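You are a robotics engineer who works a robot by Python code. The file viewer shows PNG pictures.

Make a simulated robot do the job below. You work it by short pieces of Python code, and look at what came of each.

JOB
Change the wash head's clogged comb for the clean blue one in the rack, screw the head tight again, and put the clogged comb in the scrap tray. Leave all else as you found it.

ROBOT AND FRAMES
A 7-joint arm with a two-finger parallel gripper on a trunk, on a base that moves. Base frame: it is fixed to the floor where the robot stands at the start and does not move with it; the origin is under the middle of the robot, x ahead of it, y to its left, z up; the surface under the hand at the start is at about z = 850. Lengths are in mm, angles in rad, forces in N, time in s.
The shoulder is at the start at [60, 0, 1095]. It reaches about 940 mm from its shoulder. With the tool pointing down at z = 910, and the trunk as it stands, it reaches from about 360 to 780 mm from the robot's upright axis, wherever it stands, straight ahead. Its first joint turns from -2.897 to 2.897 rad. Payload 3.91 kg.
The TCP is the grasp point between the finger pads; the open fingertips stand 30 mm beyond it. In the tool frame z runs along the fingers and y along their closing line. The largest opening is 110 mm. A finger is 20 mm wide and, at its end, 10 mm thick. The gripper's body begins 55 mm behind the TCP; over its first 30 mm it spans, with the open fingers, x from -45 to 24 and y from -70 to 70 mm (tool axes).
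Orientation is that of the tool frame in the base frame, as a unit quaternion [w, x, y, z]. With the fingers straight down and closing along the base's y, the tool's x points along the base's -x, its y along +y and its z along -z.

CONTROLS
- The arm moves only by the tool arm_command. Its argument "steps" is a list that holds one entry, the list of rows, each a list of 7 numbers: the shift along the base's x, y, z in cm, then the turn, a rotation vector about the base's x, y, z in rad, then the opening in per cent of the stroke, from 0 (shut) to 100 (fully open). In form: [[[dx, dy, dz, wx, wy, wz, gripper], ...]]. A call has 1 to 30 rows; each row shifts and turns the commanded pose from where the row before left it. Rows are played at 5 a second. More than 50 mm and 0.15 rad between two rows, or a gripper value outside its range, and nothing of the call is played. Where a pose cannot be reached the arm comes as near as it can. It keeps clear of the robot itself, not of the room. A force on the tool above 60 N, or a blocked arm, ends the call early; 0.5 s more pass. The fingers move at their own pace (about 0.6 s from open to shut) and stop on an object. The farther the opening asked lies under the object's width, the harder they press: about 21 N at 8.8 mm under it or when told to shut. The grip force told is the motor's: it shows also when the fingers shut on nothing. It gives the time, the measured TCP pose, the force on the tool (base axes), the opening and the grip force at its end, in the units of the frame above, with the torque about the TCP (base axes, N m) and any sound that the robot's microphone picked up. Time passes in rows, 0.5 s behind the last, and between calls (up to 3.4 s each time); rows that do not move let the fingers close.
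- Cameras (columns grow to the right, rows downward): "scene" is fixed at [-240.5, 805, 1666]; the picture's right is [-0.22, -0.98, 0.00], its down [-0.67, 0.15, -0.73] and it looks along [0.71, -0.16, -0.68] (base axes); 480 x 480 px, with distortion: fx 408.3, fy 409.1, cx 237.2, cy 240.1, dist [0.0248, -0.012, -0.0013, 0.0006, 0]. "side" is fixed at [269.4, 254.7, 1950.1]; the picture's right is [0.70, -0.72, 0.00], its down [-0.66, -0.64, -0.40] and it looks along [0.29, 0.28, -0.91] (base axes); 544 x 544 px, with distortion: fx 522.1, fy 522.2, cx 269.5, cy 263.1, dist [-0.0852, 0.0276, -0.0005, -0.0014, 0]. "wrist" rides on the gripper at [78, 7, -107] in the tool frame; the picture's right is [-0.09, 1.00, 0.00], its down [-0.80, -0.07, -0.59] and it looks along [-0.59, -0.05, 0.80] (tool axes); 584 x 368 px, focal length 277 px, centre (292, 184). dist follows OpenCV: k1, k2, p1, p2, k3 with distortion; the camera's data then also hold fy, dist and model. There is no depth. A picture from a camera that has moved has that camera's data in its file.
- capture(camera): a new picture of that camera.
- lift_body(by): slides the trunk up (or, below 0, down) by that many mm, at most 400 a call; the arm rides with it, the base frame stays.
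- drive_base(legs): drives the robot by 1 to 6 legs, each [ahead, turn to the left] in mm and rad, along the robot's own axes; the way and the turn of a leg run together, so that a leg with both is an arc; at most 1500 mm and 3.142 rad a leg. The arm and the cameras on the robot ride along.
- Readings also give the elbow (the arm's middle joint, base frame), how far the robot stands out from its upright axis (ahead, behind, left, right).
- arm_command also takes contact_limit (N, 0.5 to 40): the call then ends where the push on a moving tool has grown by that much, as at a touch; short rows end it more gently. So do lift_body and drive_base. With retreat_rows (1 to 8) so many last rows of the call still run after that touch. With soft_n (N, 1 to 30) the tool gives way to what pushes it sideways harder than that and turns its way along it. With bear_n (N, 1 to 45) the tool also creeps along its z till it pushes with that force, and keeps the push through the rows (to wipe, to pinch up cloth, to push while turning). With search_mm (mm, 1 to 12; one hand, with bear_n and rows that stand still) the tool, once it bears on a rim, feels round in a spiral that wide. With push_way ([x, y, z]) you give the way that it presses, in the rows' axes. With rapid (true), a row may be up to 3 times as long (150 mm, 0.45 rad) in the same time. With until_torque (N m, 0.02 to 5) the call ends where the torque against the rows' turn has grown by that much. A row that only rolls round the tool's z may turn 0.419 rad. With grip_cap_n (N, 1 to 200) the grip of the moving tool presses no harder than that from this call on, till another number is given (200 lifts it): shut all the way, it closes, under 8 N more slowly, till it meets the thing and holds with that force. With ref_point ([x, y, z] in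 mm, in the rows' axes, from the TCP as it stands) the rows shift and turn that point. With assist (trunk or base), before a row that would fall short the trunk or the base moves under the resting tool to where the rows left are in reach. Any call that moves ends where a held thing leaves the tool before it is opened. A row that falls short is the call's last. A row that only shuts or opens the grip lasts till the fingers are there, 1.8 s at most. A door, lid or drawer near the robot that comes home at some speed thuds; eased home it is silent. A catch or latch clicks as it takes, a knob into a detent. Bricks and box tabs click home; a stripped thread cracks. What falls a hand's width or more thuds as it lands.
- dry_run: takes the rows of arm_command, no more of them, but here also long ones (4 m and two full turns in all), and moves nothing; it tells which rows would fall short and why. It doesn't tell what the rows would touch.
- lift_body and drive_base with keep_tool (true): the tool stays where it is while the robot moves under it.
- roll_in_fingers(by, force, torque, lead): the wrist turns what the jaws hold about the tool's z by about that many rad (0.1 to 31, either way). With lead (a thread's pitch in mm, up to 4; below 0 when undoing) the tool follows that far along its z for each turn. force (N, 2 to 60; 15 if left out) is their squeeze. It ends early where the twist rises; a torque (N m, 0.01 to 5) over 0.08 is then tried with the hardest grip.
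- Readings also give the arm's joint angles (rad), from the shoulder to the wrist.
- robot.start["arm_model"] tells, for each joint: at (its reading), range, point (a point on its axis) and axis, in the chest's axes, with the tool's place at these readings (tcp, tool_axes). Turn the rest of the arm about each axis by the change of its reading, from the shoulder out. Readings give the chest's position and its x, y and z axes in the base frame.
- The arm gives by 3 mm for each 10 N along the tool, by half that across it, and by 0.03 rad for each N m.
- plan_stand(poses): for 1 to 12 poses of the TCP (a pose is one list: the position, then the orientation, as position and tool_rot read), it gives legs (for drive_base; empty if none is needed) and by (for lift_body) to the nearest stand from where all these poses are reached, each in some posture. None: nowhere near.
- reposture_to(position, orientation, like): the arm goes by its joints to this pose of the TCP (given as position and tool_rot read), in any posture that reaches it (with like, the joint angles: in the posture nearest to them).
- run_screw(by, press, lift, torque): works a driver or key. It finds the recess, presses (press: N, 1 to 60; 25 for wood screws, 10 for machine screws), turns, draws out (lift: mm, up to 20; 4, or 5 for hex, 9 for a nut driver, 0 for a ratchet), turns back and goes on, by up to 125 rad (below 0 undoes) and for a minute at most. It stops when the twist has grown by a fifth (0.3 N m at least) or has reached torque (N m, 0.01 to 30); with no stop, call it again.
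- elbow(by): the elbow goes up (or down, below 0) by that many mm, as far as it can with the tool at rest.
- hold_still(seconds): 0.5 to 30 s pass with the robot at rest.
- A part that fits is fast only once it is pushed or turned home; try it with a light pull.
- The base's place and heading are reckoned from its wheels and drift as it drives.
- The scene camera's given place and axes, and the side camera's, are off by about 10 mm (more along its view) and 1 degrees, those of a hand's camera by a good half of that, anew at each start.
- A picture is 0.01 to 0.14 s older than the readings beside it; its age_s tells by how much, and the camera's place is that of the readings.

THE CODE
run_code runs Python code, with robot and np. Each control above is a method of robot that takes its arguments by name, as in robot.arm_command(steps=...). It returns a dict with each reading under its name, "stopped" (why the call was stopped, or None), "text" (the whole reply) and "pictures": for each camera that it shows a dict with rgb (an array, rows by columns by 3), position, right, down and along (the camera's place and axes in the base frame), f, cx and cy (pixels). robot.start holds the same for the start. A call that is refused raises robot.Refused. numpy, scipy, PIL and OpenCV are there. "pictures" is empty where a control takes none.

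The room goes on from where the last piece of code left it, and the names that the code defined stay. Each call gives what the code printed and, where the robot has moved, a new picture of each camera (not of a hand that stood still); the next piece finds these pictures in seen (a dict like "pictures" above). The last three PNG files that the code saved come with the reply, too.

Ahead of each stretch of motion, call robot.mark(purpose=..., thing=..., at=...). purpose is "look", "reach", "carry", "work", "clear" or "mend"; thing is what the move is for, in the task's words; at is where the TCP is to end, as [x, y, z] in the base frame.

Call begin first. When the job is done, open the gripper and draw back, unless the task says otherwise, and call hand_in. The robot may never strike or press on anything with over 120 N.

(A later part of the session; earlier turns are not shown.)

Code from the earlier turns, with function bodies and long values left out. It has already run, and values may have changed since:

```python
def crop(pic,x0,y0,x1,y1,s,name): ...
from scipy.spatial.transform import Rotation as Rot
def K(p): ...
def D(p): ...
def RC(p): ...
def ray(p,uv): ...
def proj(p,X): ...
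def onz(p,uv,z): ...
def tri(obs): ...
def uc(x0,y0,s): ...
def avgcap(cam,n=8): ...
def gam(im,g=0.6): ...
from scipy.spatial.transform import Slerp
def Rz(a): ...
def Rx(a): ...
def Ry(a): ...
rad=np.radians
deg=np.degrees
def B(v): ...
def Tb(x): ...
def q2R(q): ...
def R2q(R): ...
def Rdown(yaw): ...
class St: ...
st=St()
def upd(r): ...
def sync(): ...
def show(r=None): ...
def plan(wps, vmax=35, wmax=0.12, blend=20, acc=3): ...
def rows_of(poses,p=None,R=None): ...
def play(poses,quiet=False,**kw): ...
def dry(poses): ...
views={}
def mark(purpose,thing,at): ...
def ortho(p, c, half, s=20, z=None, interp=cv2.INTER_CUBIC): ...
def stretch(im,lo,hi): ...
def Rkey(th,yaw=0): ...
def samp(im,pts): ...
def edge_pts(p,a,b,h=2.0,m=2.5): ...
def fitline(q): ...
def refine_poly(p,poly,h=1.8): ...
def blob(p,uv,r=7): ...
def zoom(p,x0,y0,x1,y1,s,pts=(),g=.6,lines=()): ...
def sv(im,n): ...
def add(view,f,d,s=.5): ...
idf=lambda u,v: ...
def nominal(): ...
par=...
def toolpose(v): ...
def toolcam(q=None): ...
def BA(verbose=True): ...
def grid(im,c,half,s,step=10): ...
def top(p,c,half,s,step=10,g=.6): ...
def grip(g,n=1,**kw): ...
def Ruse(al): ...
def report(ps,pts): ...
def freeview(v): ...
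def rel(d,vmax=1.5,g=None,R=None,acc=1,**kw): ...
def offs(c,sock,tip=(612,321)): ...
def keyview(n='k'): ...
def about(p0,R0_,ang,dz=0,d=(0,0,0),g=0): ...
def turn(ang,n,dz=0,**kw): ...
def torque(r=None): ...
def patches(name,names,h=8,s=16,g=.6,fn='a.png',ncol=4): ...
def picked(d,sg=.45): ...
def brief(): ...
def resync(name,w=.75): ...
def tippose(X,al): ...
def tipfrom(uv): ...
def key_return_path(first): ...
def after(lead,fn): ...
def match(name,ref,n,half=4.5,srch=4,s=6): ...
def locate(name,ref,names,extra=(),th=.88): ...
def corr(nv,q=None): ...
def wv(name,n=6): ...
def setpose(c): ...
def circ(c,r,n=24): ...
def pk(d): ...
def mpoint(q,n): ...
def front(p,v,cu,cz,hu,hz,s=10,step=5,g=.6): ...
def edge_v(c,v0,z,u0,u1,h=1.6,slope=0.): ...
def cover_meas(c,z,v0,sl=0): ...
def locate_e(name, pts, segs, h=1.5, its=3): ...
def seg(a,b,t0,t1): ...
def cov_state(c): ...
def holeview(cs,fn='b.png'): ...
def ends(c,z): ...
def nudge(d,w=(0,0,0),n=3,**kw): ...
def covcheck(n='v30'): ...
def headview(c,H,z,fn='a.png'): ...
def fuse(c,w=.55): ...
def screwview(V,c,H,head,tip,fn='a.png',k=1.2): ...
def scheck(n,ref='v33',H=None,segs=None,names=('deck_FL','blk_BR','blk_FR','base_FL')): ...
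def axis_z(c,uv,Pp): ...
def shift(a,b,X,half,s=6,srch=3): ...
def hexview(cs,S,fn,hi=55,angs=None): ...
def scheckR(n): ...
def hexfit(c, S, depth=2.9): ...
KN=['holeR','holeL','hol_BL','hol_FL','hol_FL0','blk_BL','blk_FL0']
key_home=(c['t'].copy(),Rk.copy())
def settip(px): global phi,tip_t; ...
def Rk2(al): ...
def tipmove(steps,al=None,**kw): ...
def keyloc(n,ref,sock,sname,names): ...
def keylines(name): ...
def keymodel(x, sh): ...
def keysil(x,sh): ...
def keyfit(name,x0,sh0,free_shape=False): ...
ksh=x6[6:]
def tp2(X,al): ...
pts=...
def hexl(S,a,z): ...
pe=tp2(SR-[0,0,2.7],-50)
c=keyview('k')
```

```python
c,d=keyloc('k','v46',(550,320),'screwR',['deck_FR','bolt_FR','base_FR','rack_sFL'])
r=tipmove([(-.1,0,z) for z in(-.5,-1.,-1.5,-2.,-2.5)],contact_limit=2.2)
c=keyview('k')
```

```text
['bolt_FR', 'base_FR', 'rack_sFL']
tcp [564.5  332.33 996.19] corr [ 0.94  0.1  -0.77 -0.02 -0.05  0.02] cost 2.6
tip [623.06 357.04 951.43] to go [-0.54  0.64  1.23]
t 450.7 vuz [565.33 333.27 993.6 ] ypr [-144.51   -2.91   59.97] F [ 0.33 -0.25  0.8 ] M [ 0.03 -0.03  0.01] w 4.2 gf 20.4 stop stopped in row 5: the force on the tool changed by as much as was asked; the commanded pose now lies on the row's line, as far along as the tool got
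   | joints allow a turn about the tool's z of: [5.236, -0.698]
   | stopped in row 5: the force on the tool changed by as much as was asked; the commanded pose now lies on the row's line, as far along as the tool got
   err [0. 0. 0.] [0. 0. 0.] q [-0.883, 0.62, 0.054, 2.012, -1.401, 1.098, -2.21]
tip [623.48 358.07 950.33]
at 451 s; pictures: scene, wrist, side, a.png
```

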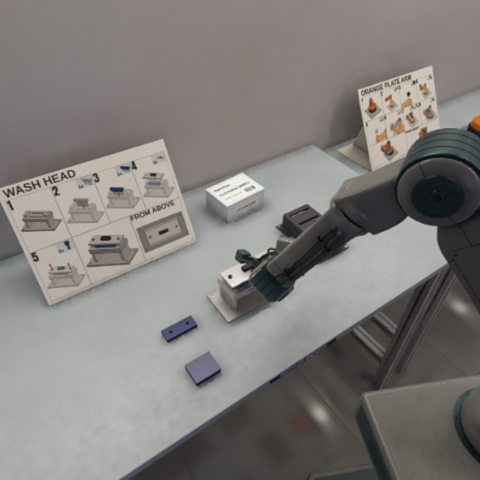

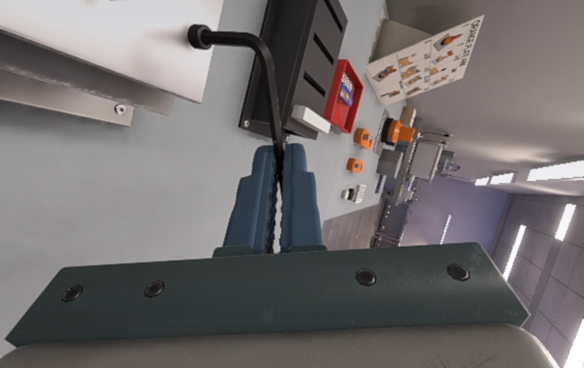

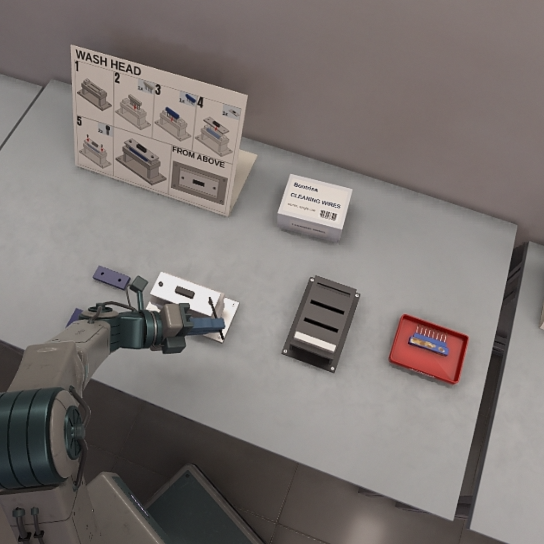

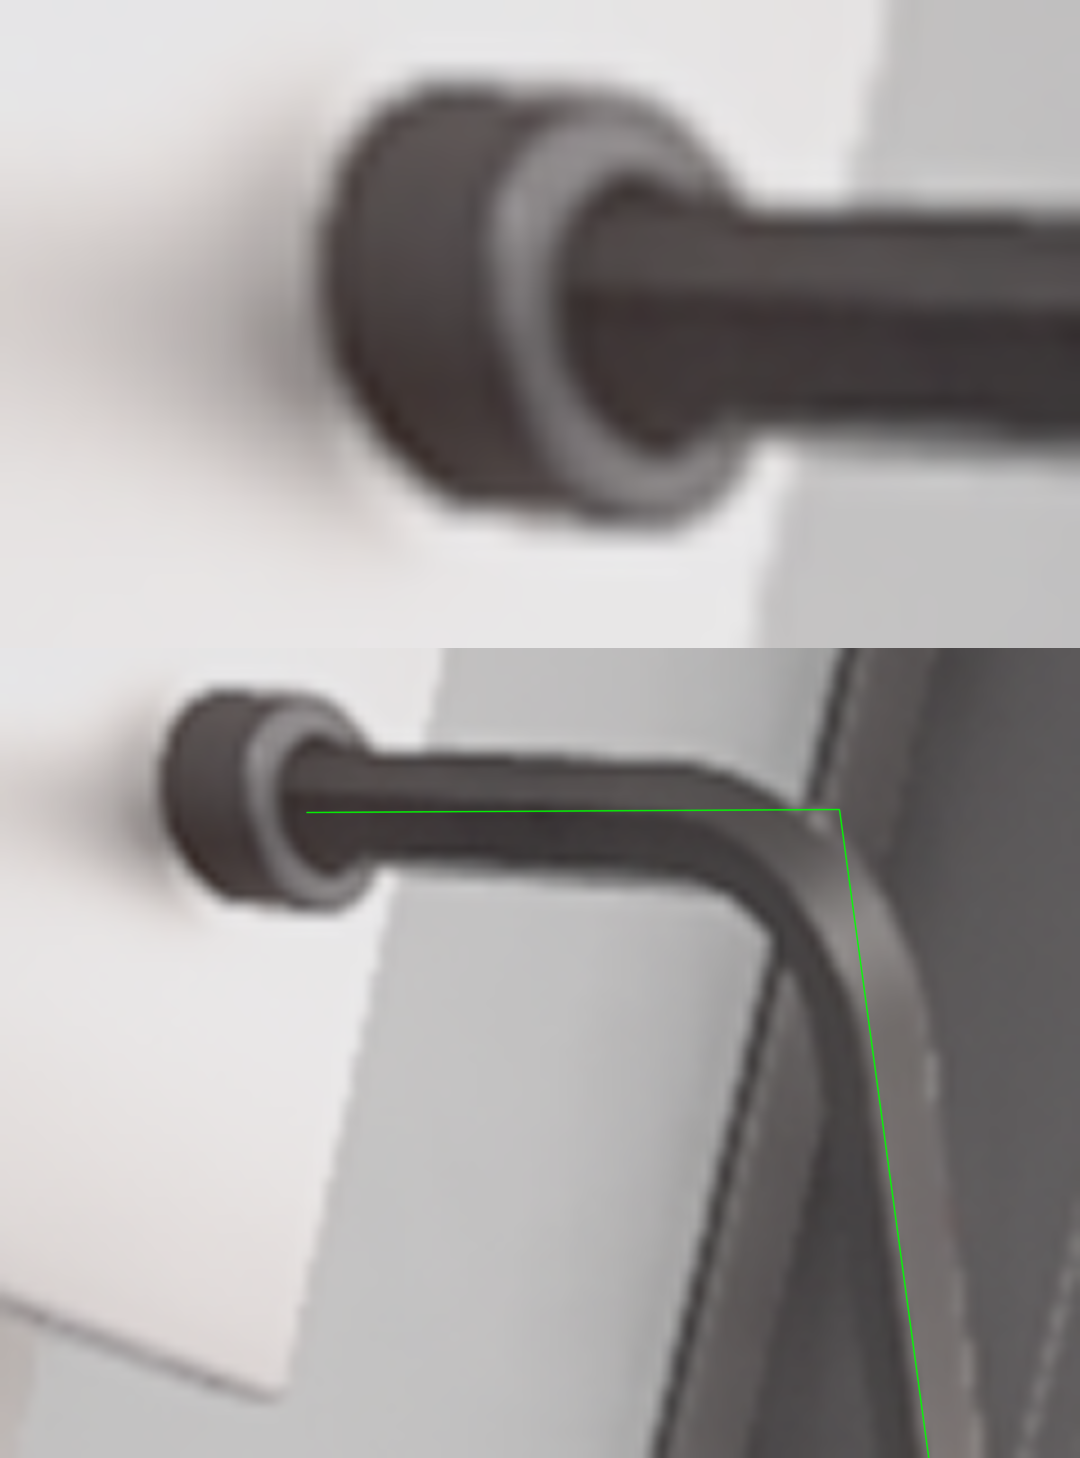

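```python
c,d=keyloc('k','v46',(646,312),'screwR',['deck_FR','bolt_FR','base_FR','rack_sFL'])
st.cp=c['t']-[0,0,1.]; st.cR=Rk2(-49)
mark('work','right screw of the wash head',about(st.cp,st.cR,-45)[0])
r=turn(-25,8)
c=keyview()
```

```text
['deck_FR', 'bolt_FR', 'base_FR', 'rack_sFL']
tcp [564.04 332.46 993.26] corr [-0.8  -0.86 -1.7  -0.09 -0.01  0.06] cost 10.5
tip [622.67 357.19 948.61] to go [-0.15  0.49  4.06]
cmd -79.4 is -79.0 Mtip [0.08 0.22 0.29] M [-0.06  0.19  0.09] F [-0.18 -3.19  0.6 ] w 4.2 None []
tip [622.57 356.15 949.6 ]
at 453 s; pictures: scene, wrist, side, a.png
```

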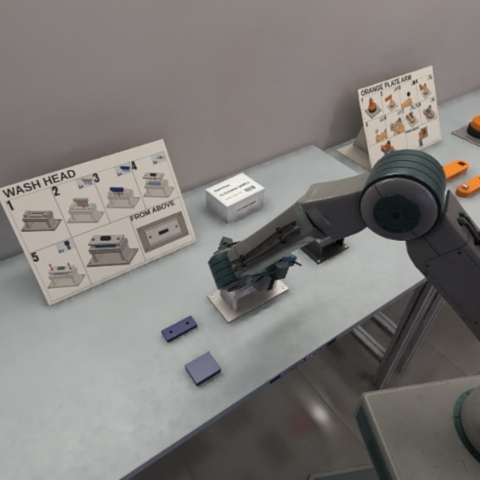

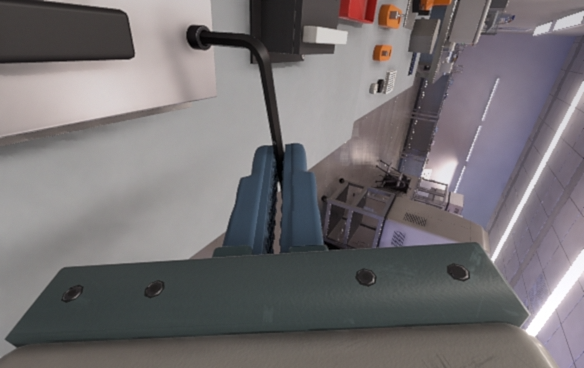

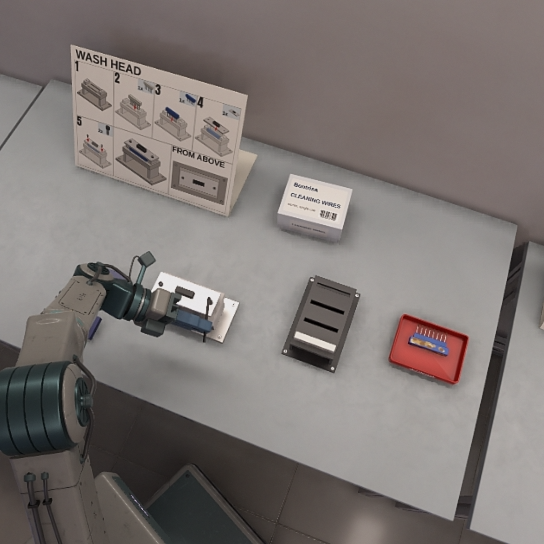

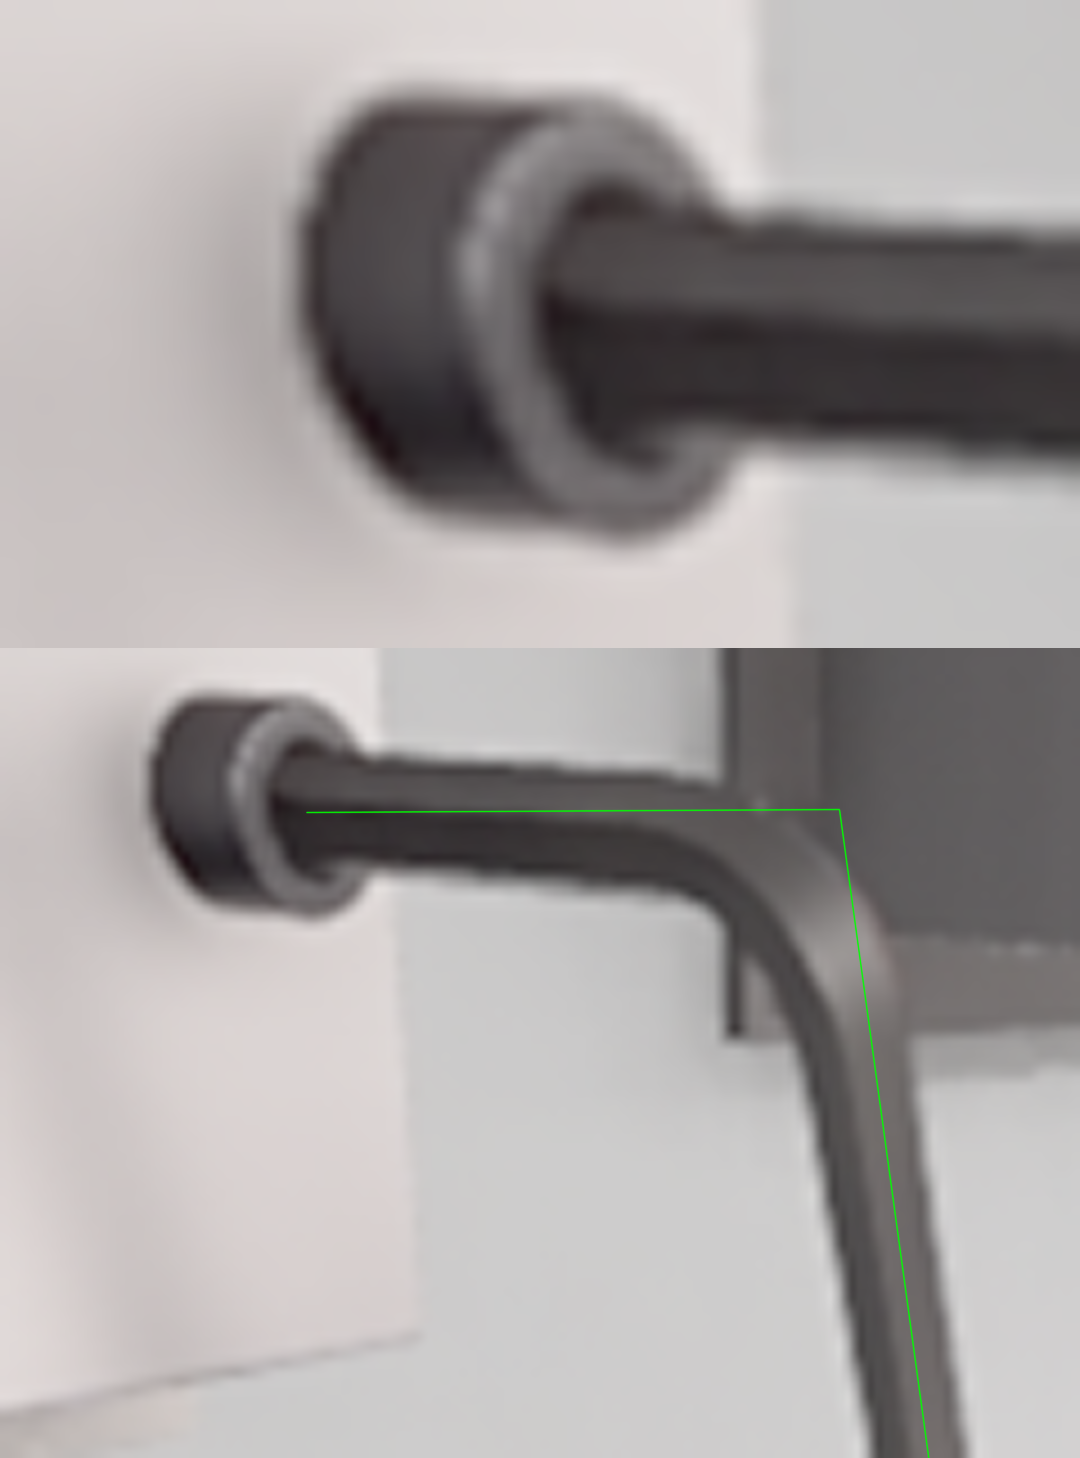

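```python
r=turn(-16,6)
c=keyview()
```

```text
cmd -95.4 is -95.0 Mtip [0.08 0.17 0.43] M [-0.07  0.13  0.24] F [-0.32 -3.02  0.9 ] w 4.3 None []
tip [623.38 355.91 948.78]
at 454 s; pictures: scene, wrist, side, a.png
```

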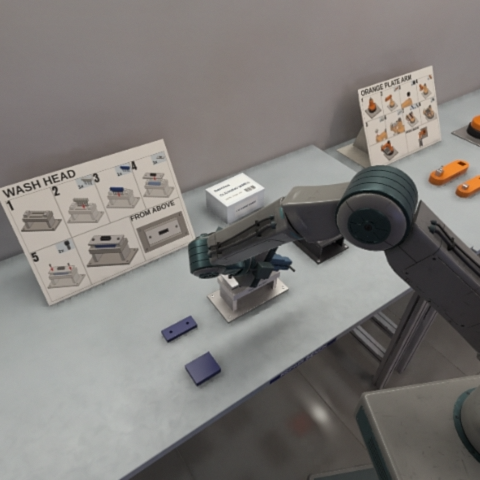

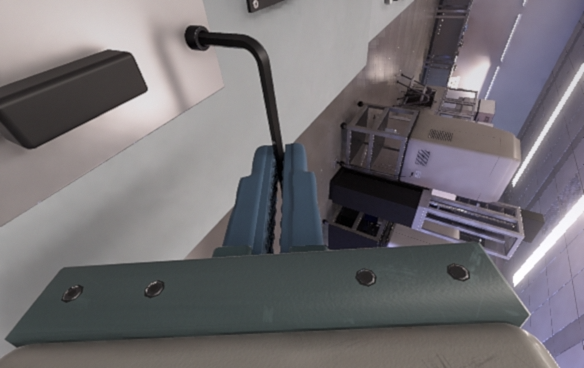

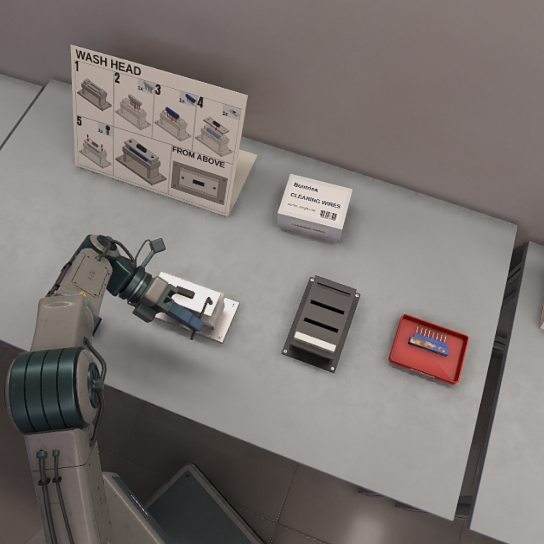

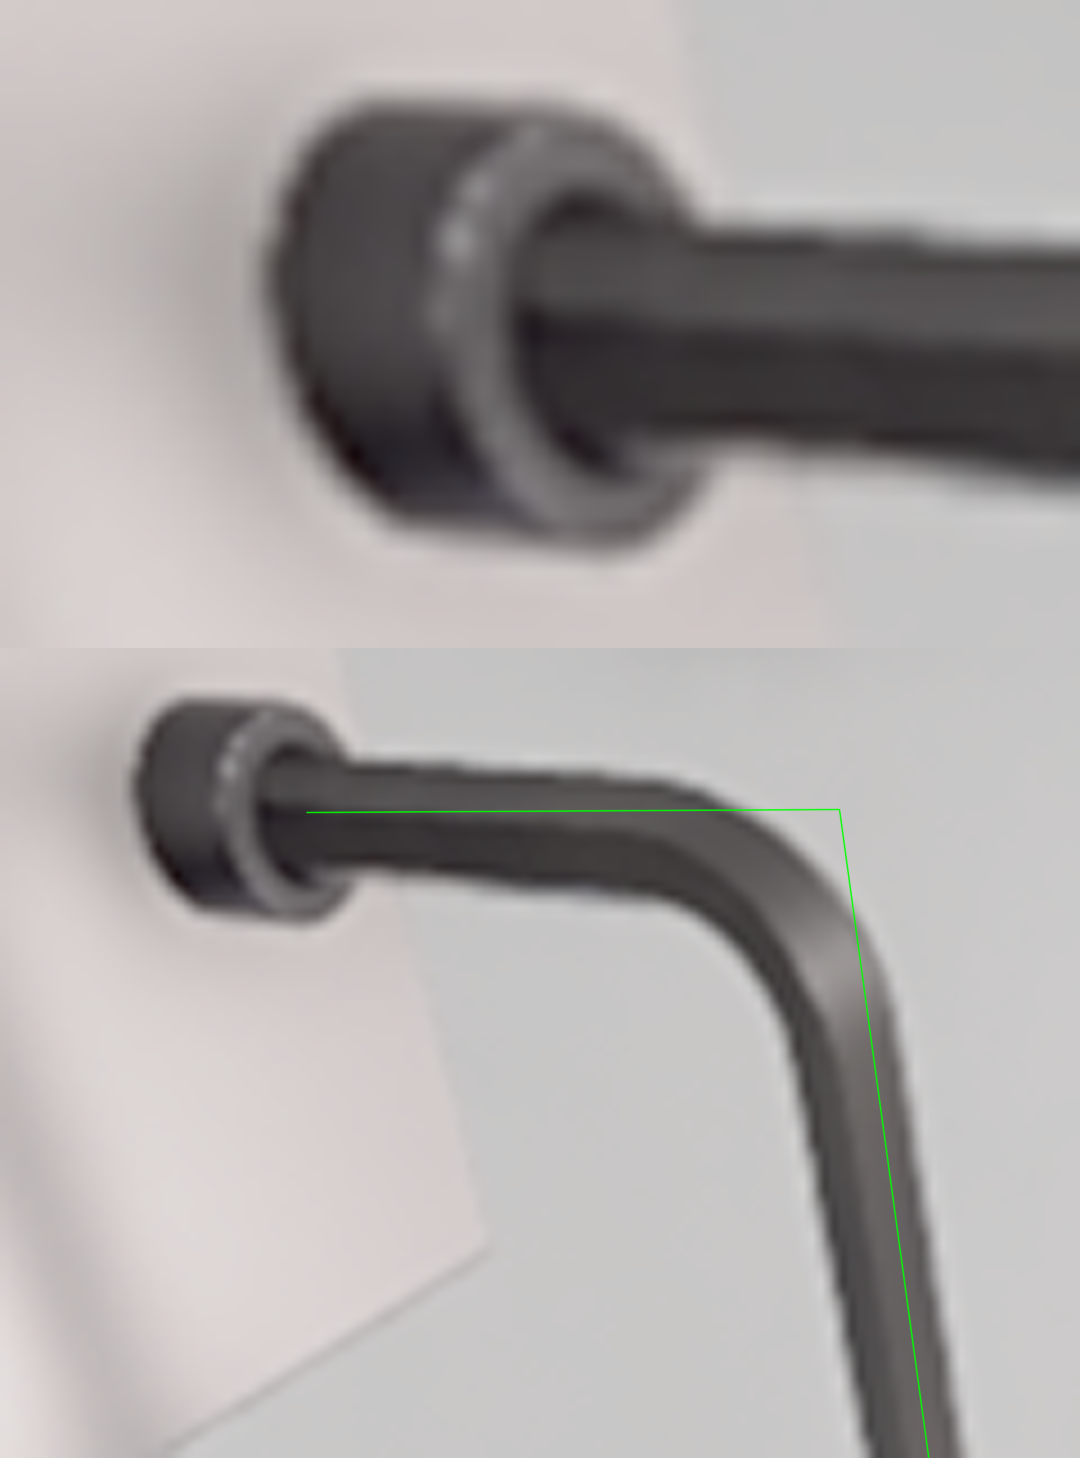

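```python
ps=[about(st.cp,st.cR,-12*(i+1)/5) for i in range(8)]
report(ps[::2],[(24,-70,-55),(24,-70,-85)])
r=turn(-12,5)
c=keyview()
```

```text
[563. 379. 992.] [596. 458. 958.] [601. 484. 973.]
[565. 384. 992.] [605. 460. 958.] [611. 485. 973.]
[568. 389. 992.] [613. 461. 958.] [622. 486. 973.]
[571. 393. 992.] [622. 462. 958.] [633. 485. 973.]
cmd -107.4 is -107.1 Mtip [ 0.25 -0.09  0.71] M [-0.02  0.2   0.17] F [-4.01 -7.53 -2.1 ] w 4.3 None []
tip [621.54 355.09 948.67]
at 455 s; pictures: scene, wrist, side, a.png
```

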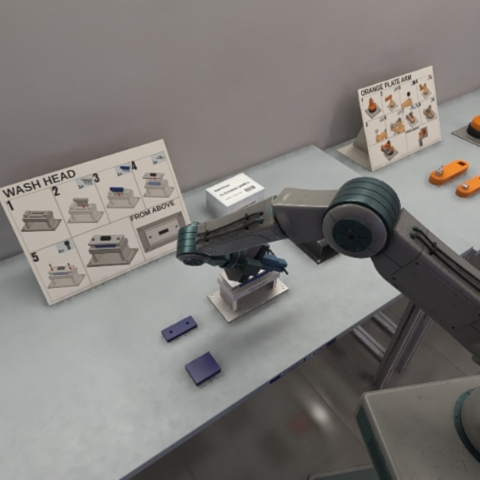

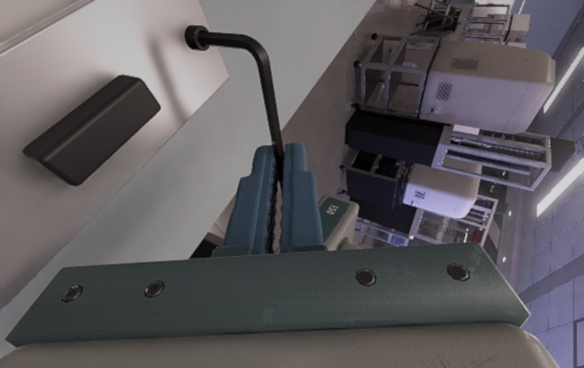

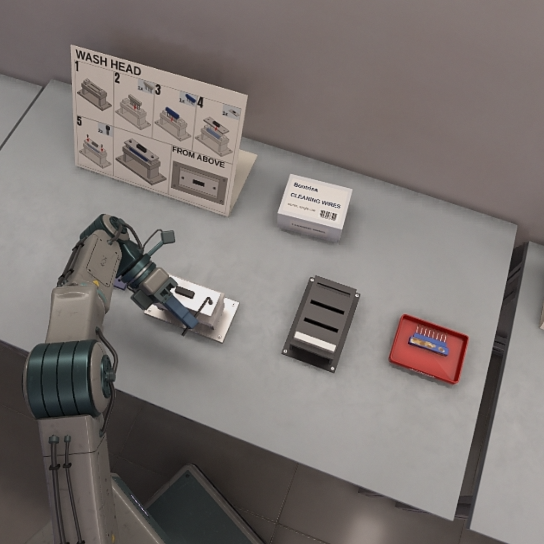

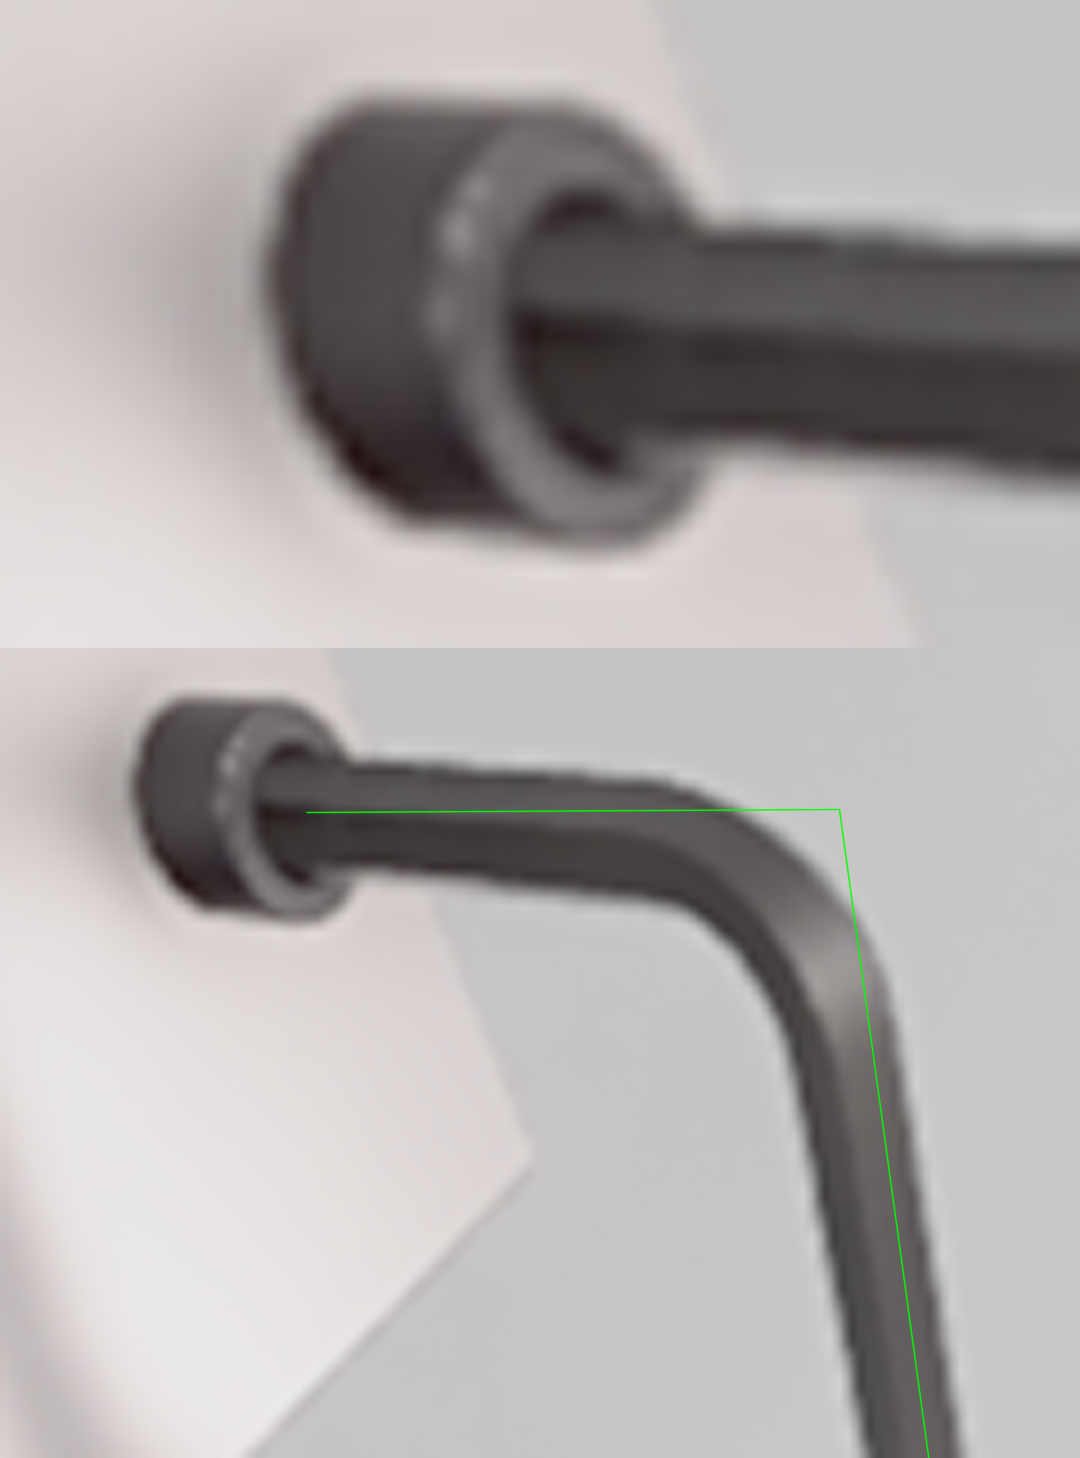

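```python
print([l for l in r['text'].split('\n') if ':' not in l or 'sound' in l])
mark('clear','hex key out of the right screw',st.cp+[0,0,14])
p0,R0_=st.cp.copy(),st.cR.copy()
ps=[about(p0,R0_,1.8,0,(-0.5,-0.5,0)),about(p0,R0_,3.5,0,(-0.9,-1.0,0))]
r=play(ps); print(Tb(torque()),Tb(r['ft_force']))
F=Tb(r['ft_force']); dxy=np.clip(F[:2]*.33,-1.8,1.8)
if abs(torque()[2])<.3:
    p0,R0_=st.cp.copy(),st.cR.copy()
    ps=[about(p0,R0_,a,z,(*(dxy*k),0)) for a,z,k in[(.5,0.2,.75),(.7,1.2,1),(.7,3,1),(.7,6,1),(.7,10,1),(.7,14,1)]]
    r=play(ps,contact_limit=6)
c=keyview()
```

```text
[]
t 456.4 vuz [564.47 385.13 994.  ] ypr [166.18  -3.11  60.13] F [ 0.98 -1.51 -1.9 ] M [-0.02  0.05 -0.08] w 4.2 gf 20.7 stop None
   | joints allow a turn about the tool's z of: [6.283, -0.873]
   err [-0.42  0.57  1.74] [0.02 0.01 0.05] q [-0.88, 0.935, 0.07, 1.332, -0.73, 1.731, -2.206]
[-0.01 -0.01 -0.02] [ 0.98 -1.51 -1.9 ]
t 458.0 vuz [ 566.41  384.08 1007.7 ] ypr [166.7   -3.13  60.02] F [-0.37 -0.6  -0.3 ] M [0.01 0.02 0.  ] w 4.2 gf 21.0 stop None
   | joints allow a turn about the tool's z of: [6.283, -0.873]
   err [1.54 0.71 1.44] [ 0.13  0.   -0.14] q [-0.878, 0.909, 0.072, 1.337, -0.738, 1.744, -2.225]
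tip [621.68 355.35 963.49]
at 458 s; pictures: scene, wrist, side, a.png
```

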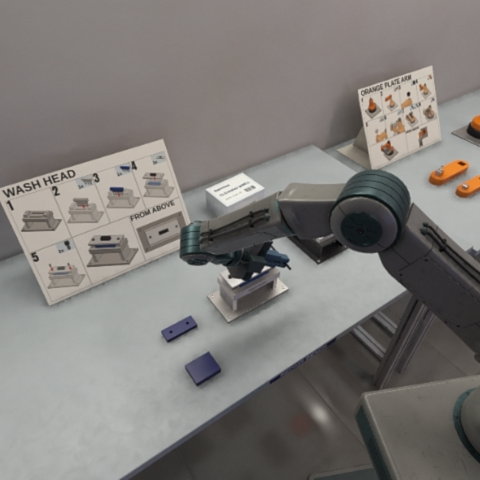

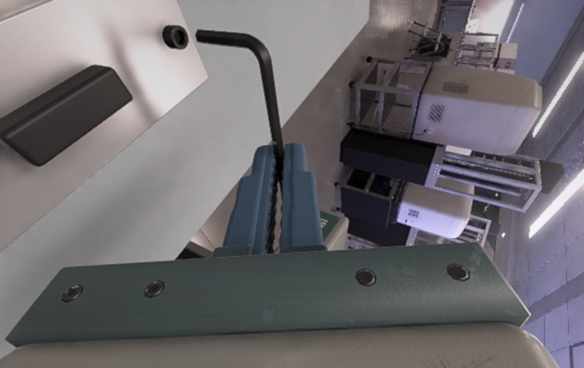

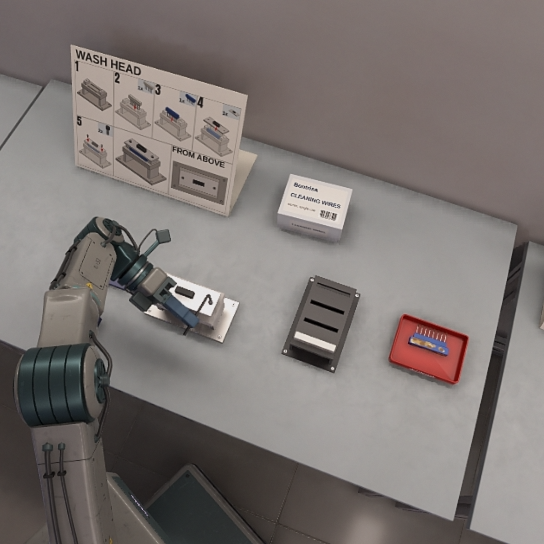

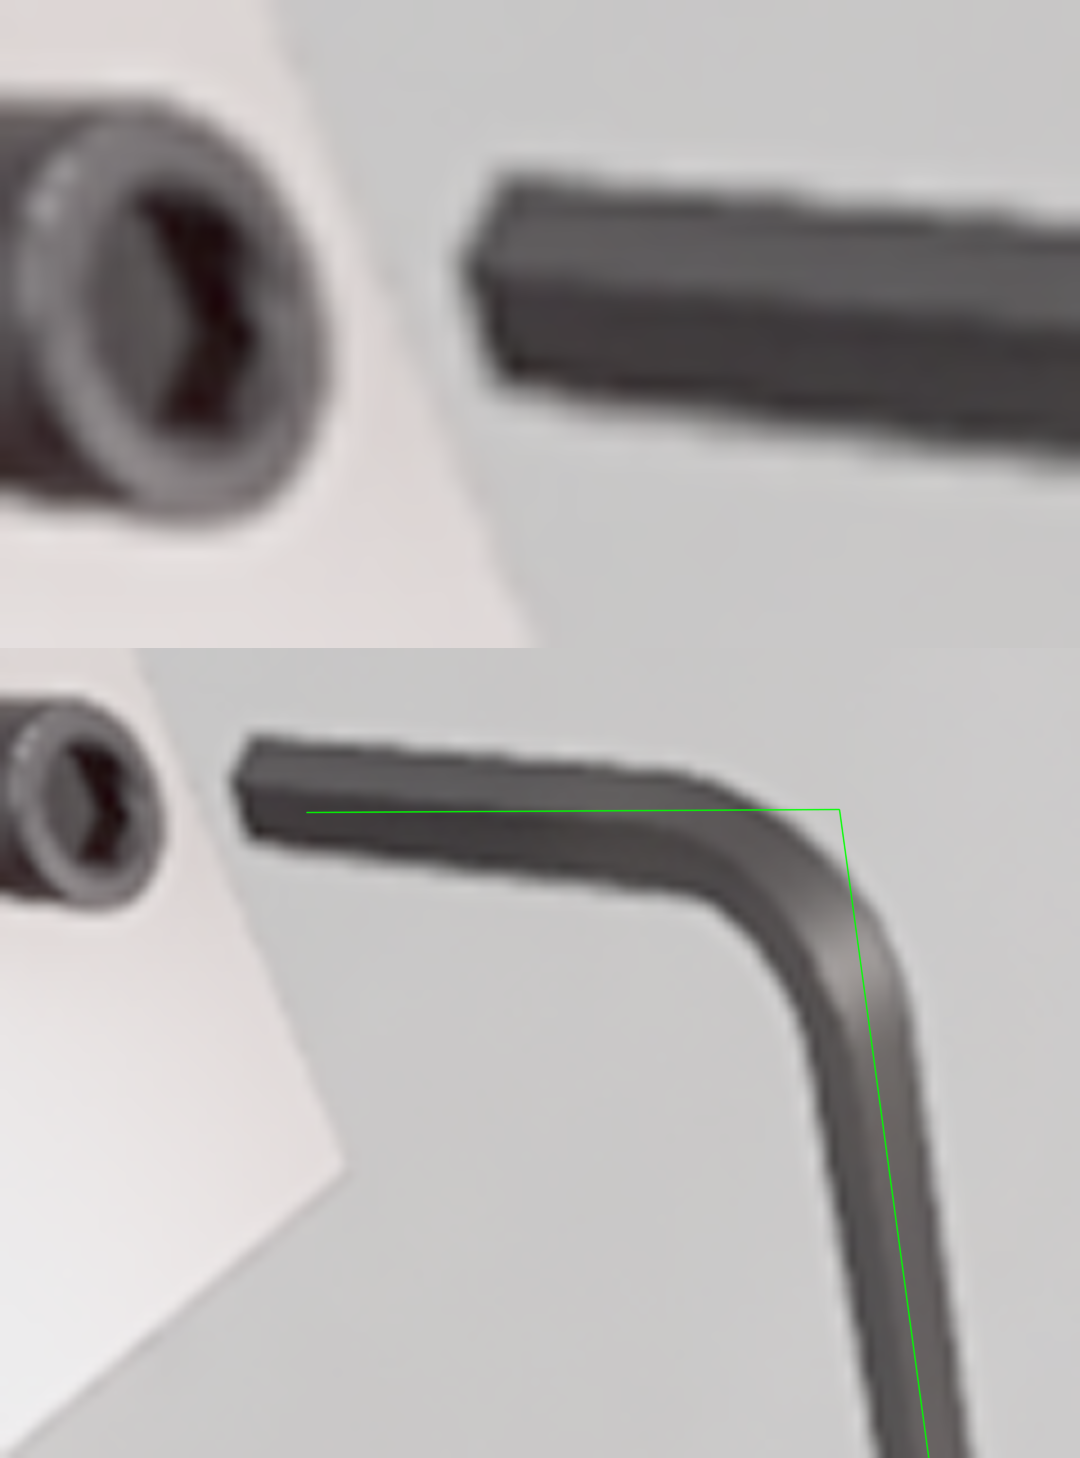

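```python
views['v47']=views['k']
xk,Ek=keyfit('v47',np.array([0,0,3,0,8,0]),ksh)
x46,_=keyfit('v46',np.array([0,0,3,0,6,0]),ksh)
D5=avgcap('side',16)
c=corr('v47'); sd_=corr('side'); sd_={**sd_,'rgb':D5['rgb'],'rgbf':D5.get('rgbf',D5['rgb'])}
def keyline(x):
    Q=Rot.from_rotvec(rad(x[3:6])).as_matrix(); o=np.array([0,0,21.8])+x[:3]
    return np.array([[-37,0,0],[55,0,0],[60.8,-2,1.1],[63,-6.7,3.9],[63,-28.7,16.5]])@Q.T+o
W=lambda P_:np.array([c['t']+c['Rt']@p for p in P_])
fing=np.array([[-10,12,-20],[-10,12,30],[10,12,30],[10,12,-20]],float)
sv(np.hstack([zoom(sd_,160,285,225,350,14,g=.6),zoom(sd_,160,285,225,350,14,g=.6,lines=[proj(sd_,W(keyline(xk))),proj(sd_,W(fing))])]),'a.png')
sv(np.hstack([zoom(views[n],268,135,294,200,14,g=.45) for n in ['v6','v45','v46','v47']]),'b.png')
print(key_home,Tb(key_home[0]),KN,[mpoint(par,k) for k in KN])
```

```text
v47 [-0.14  0.    2.06 -0.87  8.3   0.08 63.05 33.12  7.76  2.75] tip [ 64.71 -28.42  31.58] cost 10.3 54
v46 [-0.09  0.21 -0.16  0.16  5.03 -0.22 63.05 33.12  7.76  2.75] tip [ 64.06 -28.77  32.54] cost 18.0 31
(array([170.34, 800.75, 884.78]), array([[ 0.4 , -0.8 ,  0.46],
       [-0.92, -0.34,  0.2 ],
       [-0.  , -0.5 , -0.87]])) [473.18 668.07 884.78] ['holeR', 'holeL', 'hol_BL', 'hol_FL', 'hol_FL0', 'blk_BL', 'blk_FL0'] [array([622.91, 591.9 , 861.69]), array([622.97, 635.97, 861.69]), array([638.59, 653.5 , 861.69]), array([607.4 , 653.54, 861.69]), array([607.4 , 653.54, 850.61]), array([528.5 , 651.7 , 863.68]), array([477.73, 651.84, 850.61])]
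at 458 s; pictures: a.png, b.png
```

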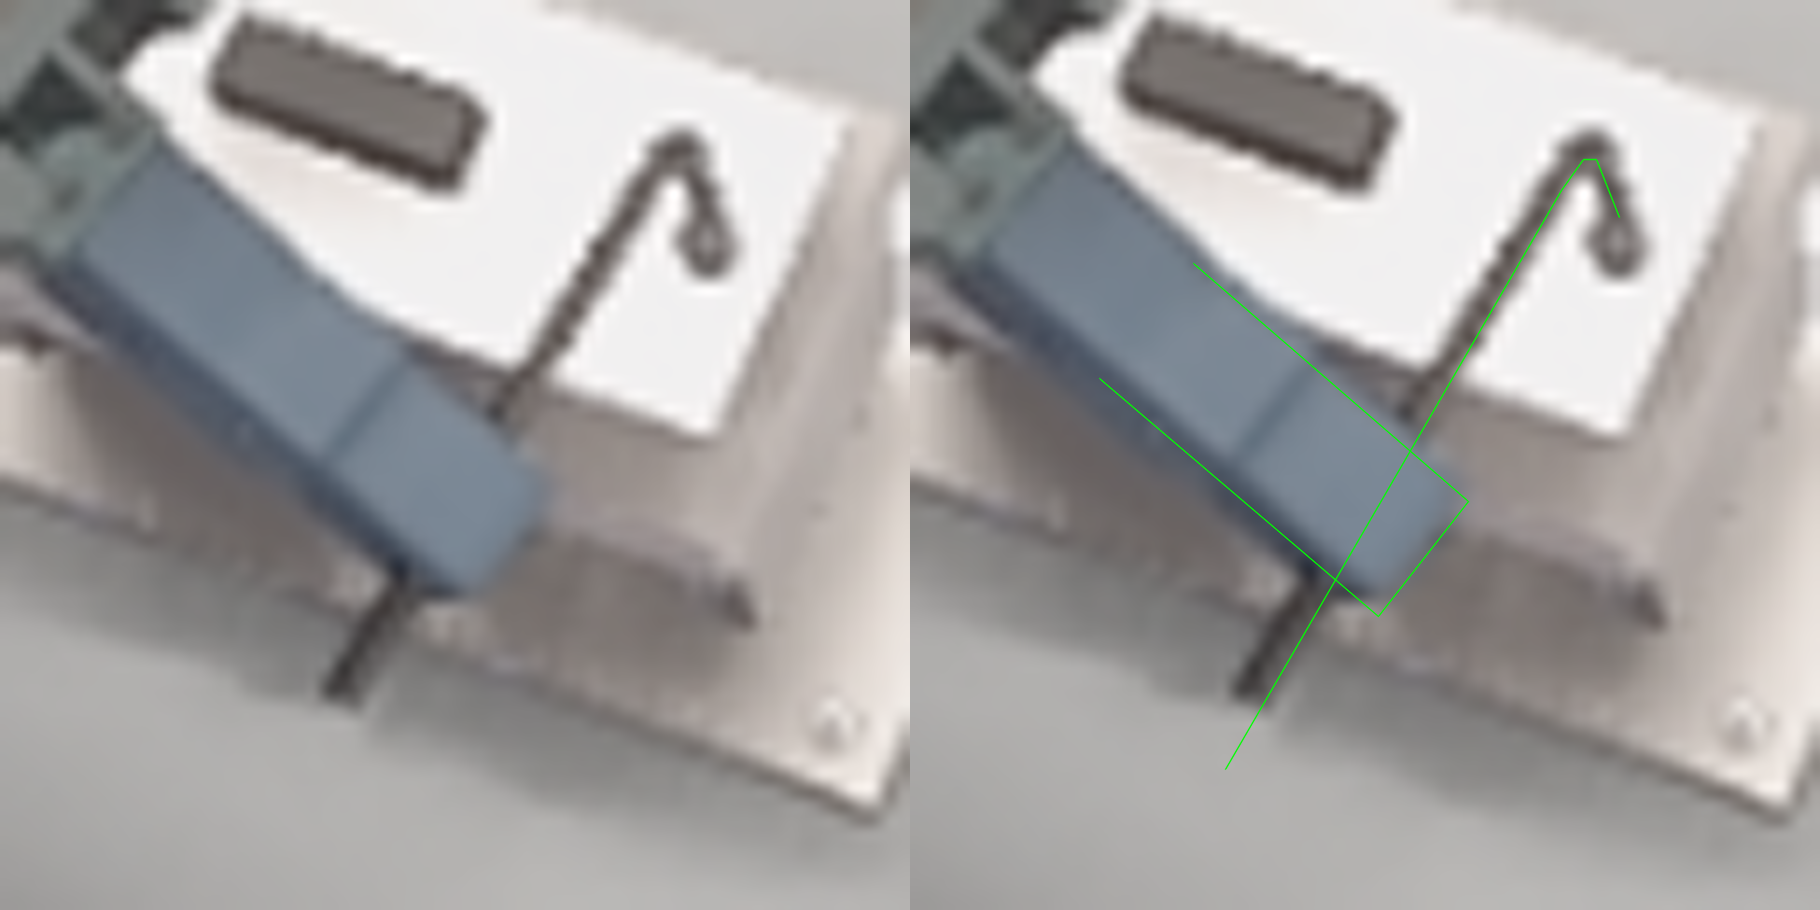

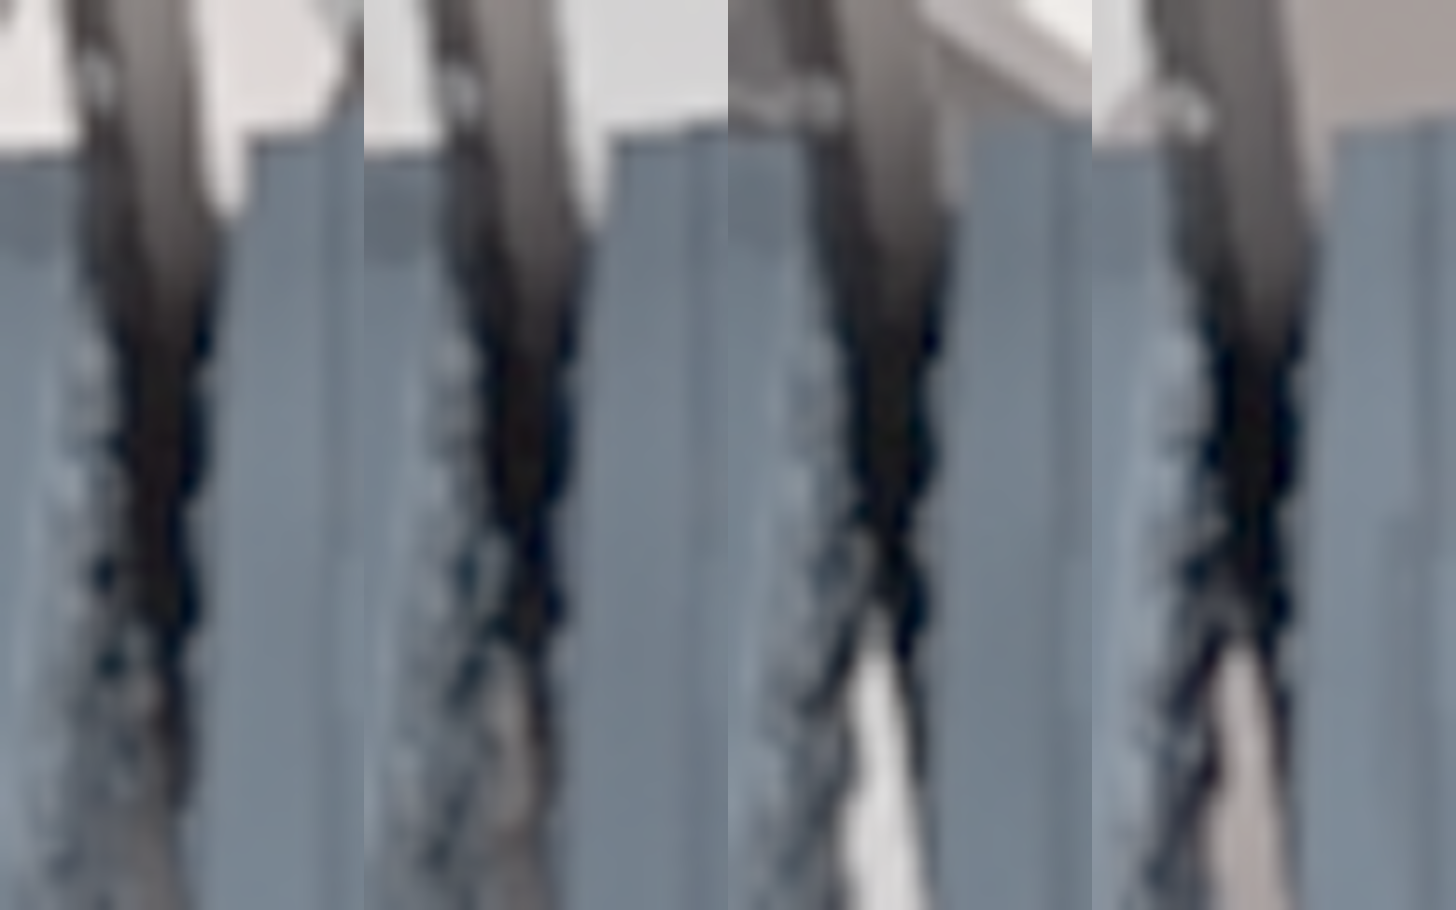

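```python
phi=rad(7.5); hp,hR=key_home; hR2=hR@Ry(-phi); hp2=hp+hR@[0,0,21.8]-hR2@[0,0,22.8]+B([1.5,-1,0]); print(Tb(hp2))
xk2=np.array([0,0,1,0,7.5,0.]); KP=keyline(xk2)
sl=Slerp([0,1],Rot.from_matrix([st.cR,hR2])); print(deg(Rot.from_matrix(hR2@st.cR.T).magnitude()))
ps=plan([(B([548,415,1035]),sl(.12).as_matrix(),0),(B([485,610,985]),sl(.8).as_matrix(),0),(hp2+[0,0,32],hR2,0),(hp2+[0,0,6],hR2,0)],wmax=.14,vmax=34,blend=14)
HP=np.array(list(KP)+[(x,y,z) for x in(-45,-10,24) for y in(-70,0,70) for z in(-55,-85,-130)]+[(x,y,z) for x in(60,100) for y in(-38,52) for z in(-90,-125)]+[(x,y,30) for x in(-10,10) for y in(-13,13)],float)
def boxd(X,lo,hi): return np.linalg.norm(np.maximum(0,np.maximum(np.array(lo)-X,X-np.array(hi))),axis=1).min()
for p,R,g in ps:
    X=np.array([Tb(p+R@q) for q in HP]); print(Tb(p).round(0),Tb(R[:,2]).round(2),'head %.0f'%min(boxd(X,(588,332,850),(660,496,953)),boxd(X,(615,394,940),(630,433,959))),'zmin %.0f'%X[:,2].min())
dry(ps+[(hp2,hR2,0)])
print(robot.start['arm_model'])
```

```text
[474.28 664.1  885.48]
115.86941270226443
[ 563.  388. 1010.] [-0.23 -0.83 -0.52] head 14 zmin 967
[ 557.  398. 1019.] [-0.24 -0.79 -0.56] head 25 zmin 978
[ 549.  414. 1032.] [-0.24 -0.73 -0.63] head 36 zmin 993
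[ 542.  434. 1030.] [-0.24 -0.66 -0.71] head 37 zmin 994
[ 536.  453. 1025.] [-0.22 -0.59 -0.78] head 38 zmin 992
[ 529.  473. 1020.] [-0.2  -0.51 -0.84] head 37 zmin 987
[ 523.  492. 1015.] [-0.16 -0.43 -0.89] head 35 zmin 981
[ 517.  512. 1010.] [-0.11 -0.35 -0.93] head 33 zmin 976
[ 510.  532. 1005.] [-0.05 -0.27 -0.96] head 34 zmin 972
[ 504.  551. 1000.] [ 0.02 -0.19 -0.98] head 37 zmin 967
[498. 571. 995.] [ 0.09 -0.12 -0.99] head 48 zmin 962
[491. 590. 990.] [ 0.17 -0.05 -0.98] head 63 zmin 958
[485. 610. 983.] [ 0.25  0.01 -0.97] head 79 zmin 950
[481. 628. 962.] [ 0.33  0.06 -0.94] head 95 zmin 929
[478. 647. 939.] [ 0.42  0.1  -0.9 ] head 112 zmin 906
[475. 662. 917.] [ 0.49  0.13 -0.86] head 126 zmin 884
[474. 664. 899.] [ 0.5   0.13 -0.86] head 128 zmin 866
[474. 664. 891.] [ 0.5   0.13 -0.86] head 128 zmin 858
every row is in reach
{'at': [-0.38397, 0.10594, 0.3906, 2.17765, -0.05288, 0.86656, 0.80687], 'range': [[-2.86234, 2.86234], [-1.46608, 2.05949], [-2.56563, 2.56563], [0.03491, 2.56563], [-2.86234, 2.86234], [-2.00713, 2.00713], [-3.00197, 3.00197]], 'point': [[60.0, -0.1, -159.9], [60.0, -0.2, 0.1], [71.2, 4.3, 113.4], [124.1, 41.2, 374.2], [201.5, 119.1, 330.5], [326.9, 250.2, 176.5], [326.9, 250.2, 106.5]], 'axis': [[0.0, 0.0001, -1.0], [-0.3747, 0.9272, 0.0001], [0.0981, 0.0395, 0.9944], [-0.6975, 0.7154, 0.0404], [0.5272, 0.5505, -0.6473], [-0.7222, 0.6917, 0.0001], [0.0001, 0.0002, -1.0]], 'slides': [False, False, False, False, False, False, False], 'tcp': [327.0, 250.2, -28.5], 'tool_axes': [[-1.0, -0.0001, -0.0001], [-0.0001, 1.0, 0.0002], [0.0001, 0.0002, -1.0]]}
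at 458 s; pictures: scene, wrist, side
```

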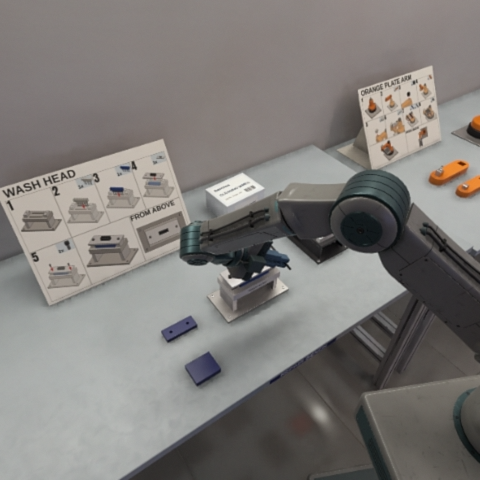

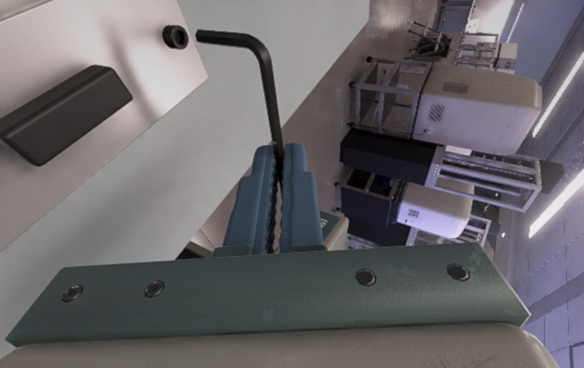

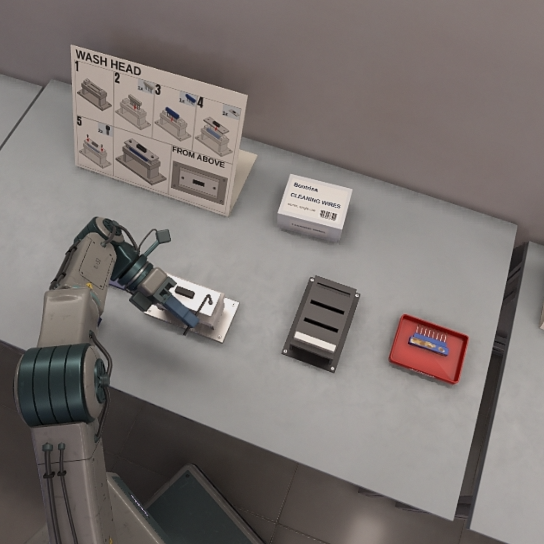

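```python
mark('carry','hex key back to its block',hp2)
r=play(ps)
wv('v48',10)
pts=[(k,uv) for k in KN for uv,sc in[match('v48','v44',k,half=4,srch=6)] if sc>.85]; print([k for k,_ in pts])
c=locate_e('v48',pts,[])
print(np.array([Tb(c['t']+c['Rt']@p) for p in KP]))
c0=corr('v5'); print(np.array([Tb(c0['t']+c0['Rt']@p) for p in keyline(np.zeros(6))]))
sv(np.hstack([zoom(views[n],130,0,400,260,3,g=.5) for n in ['v5','v48']]),'a.png')
```

```text
t 462.0 vuz [475.14 664.88 896.  ] ypr [ 93.69  -6.37 -30.37] F [-0.13 -0.81  0.2 ] M [-0.02 -0.    0.  ] w 4.2 gf 21.2 stop None
   | joints allow a turn about the tool's z of: [4.189, -3.491]
   err [0.86 0.79 4.52] [-0.11 -0.16 -0.1 ] q [-1.649, 0.766, -0.433, 1.911, -0.445, 0.094, -0.216]
['holeL', 'hol_BL', 'hol_FL', 'hol_FL0', 'blk_BL', 'blk_FL0']
tcp [474.9  665.27 894.74] corr [-0.39  0.47 -0.5  -0.01 -0.01  0.03] cost 9.2
[[486.26 705.25 875.19]
 [486.12 613.25 875.12]
 [488.39 607.44 875.17]
 [493.86 605.24 875.09]
 [519.21 605.2  875.17]]
[[481.46 704.64 865.78]
 [483.43 612.66 865.87]
 [485.83 606.91 865.92]
 [491.35 604.83 865.86]
 [516.7  605.37 865.99]]
at 462 s; pictures: scene, wrist, side, a.png
```

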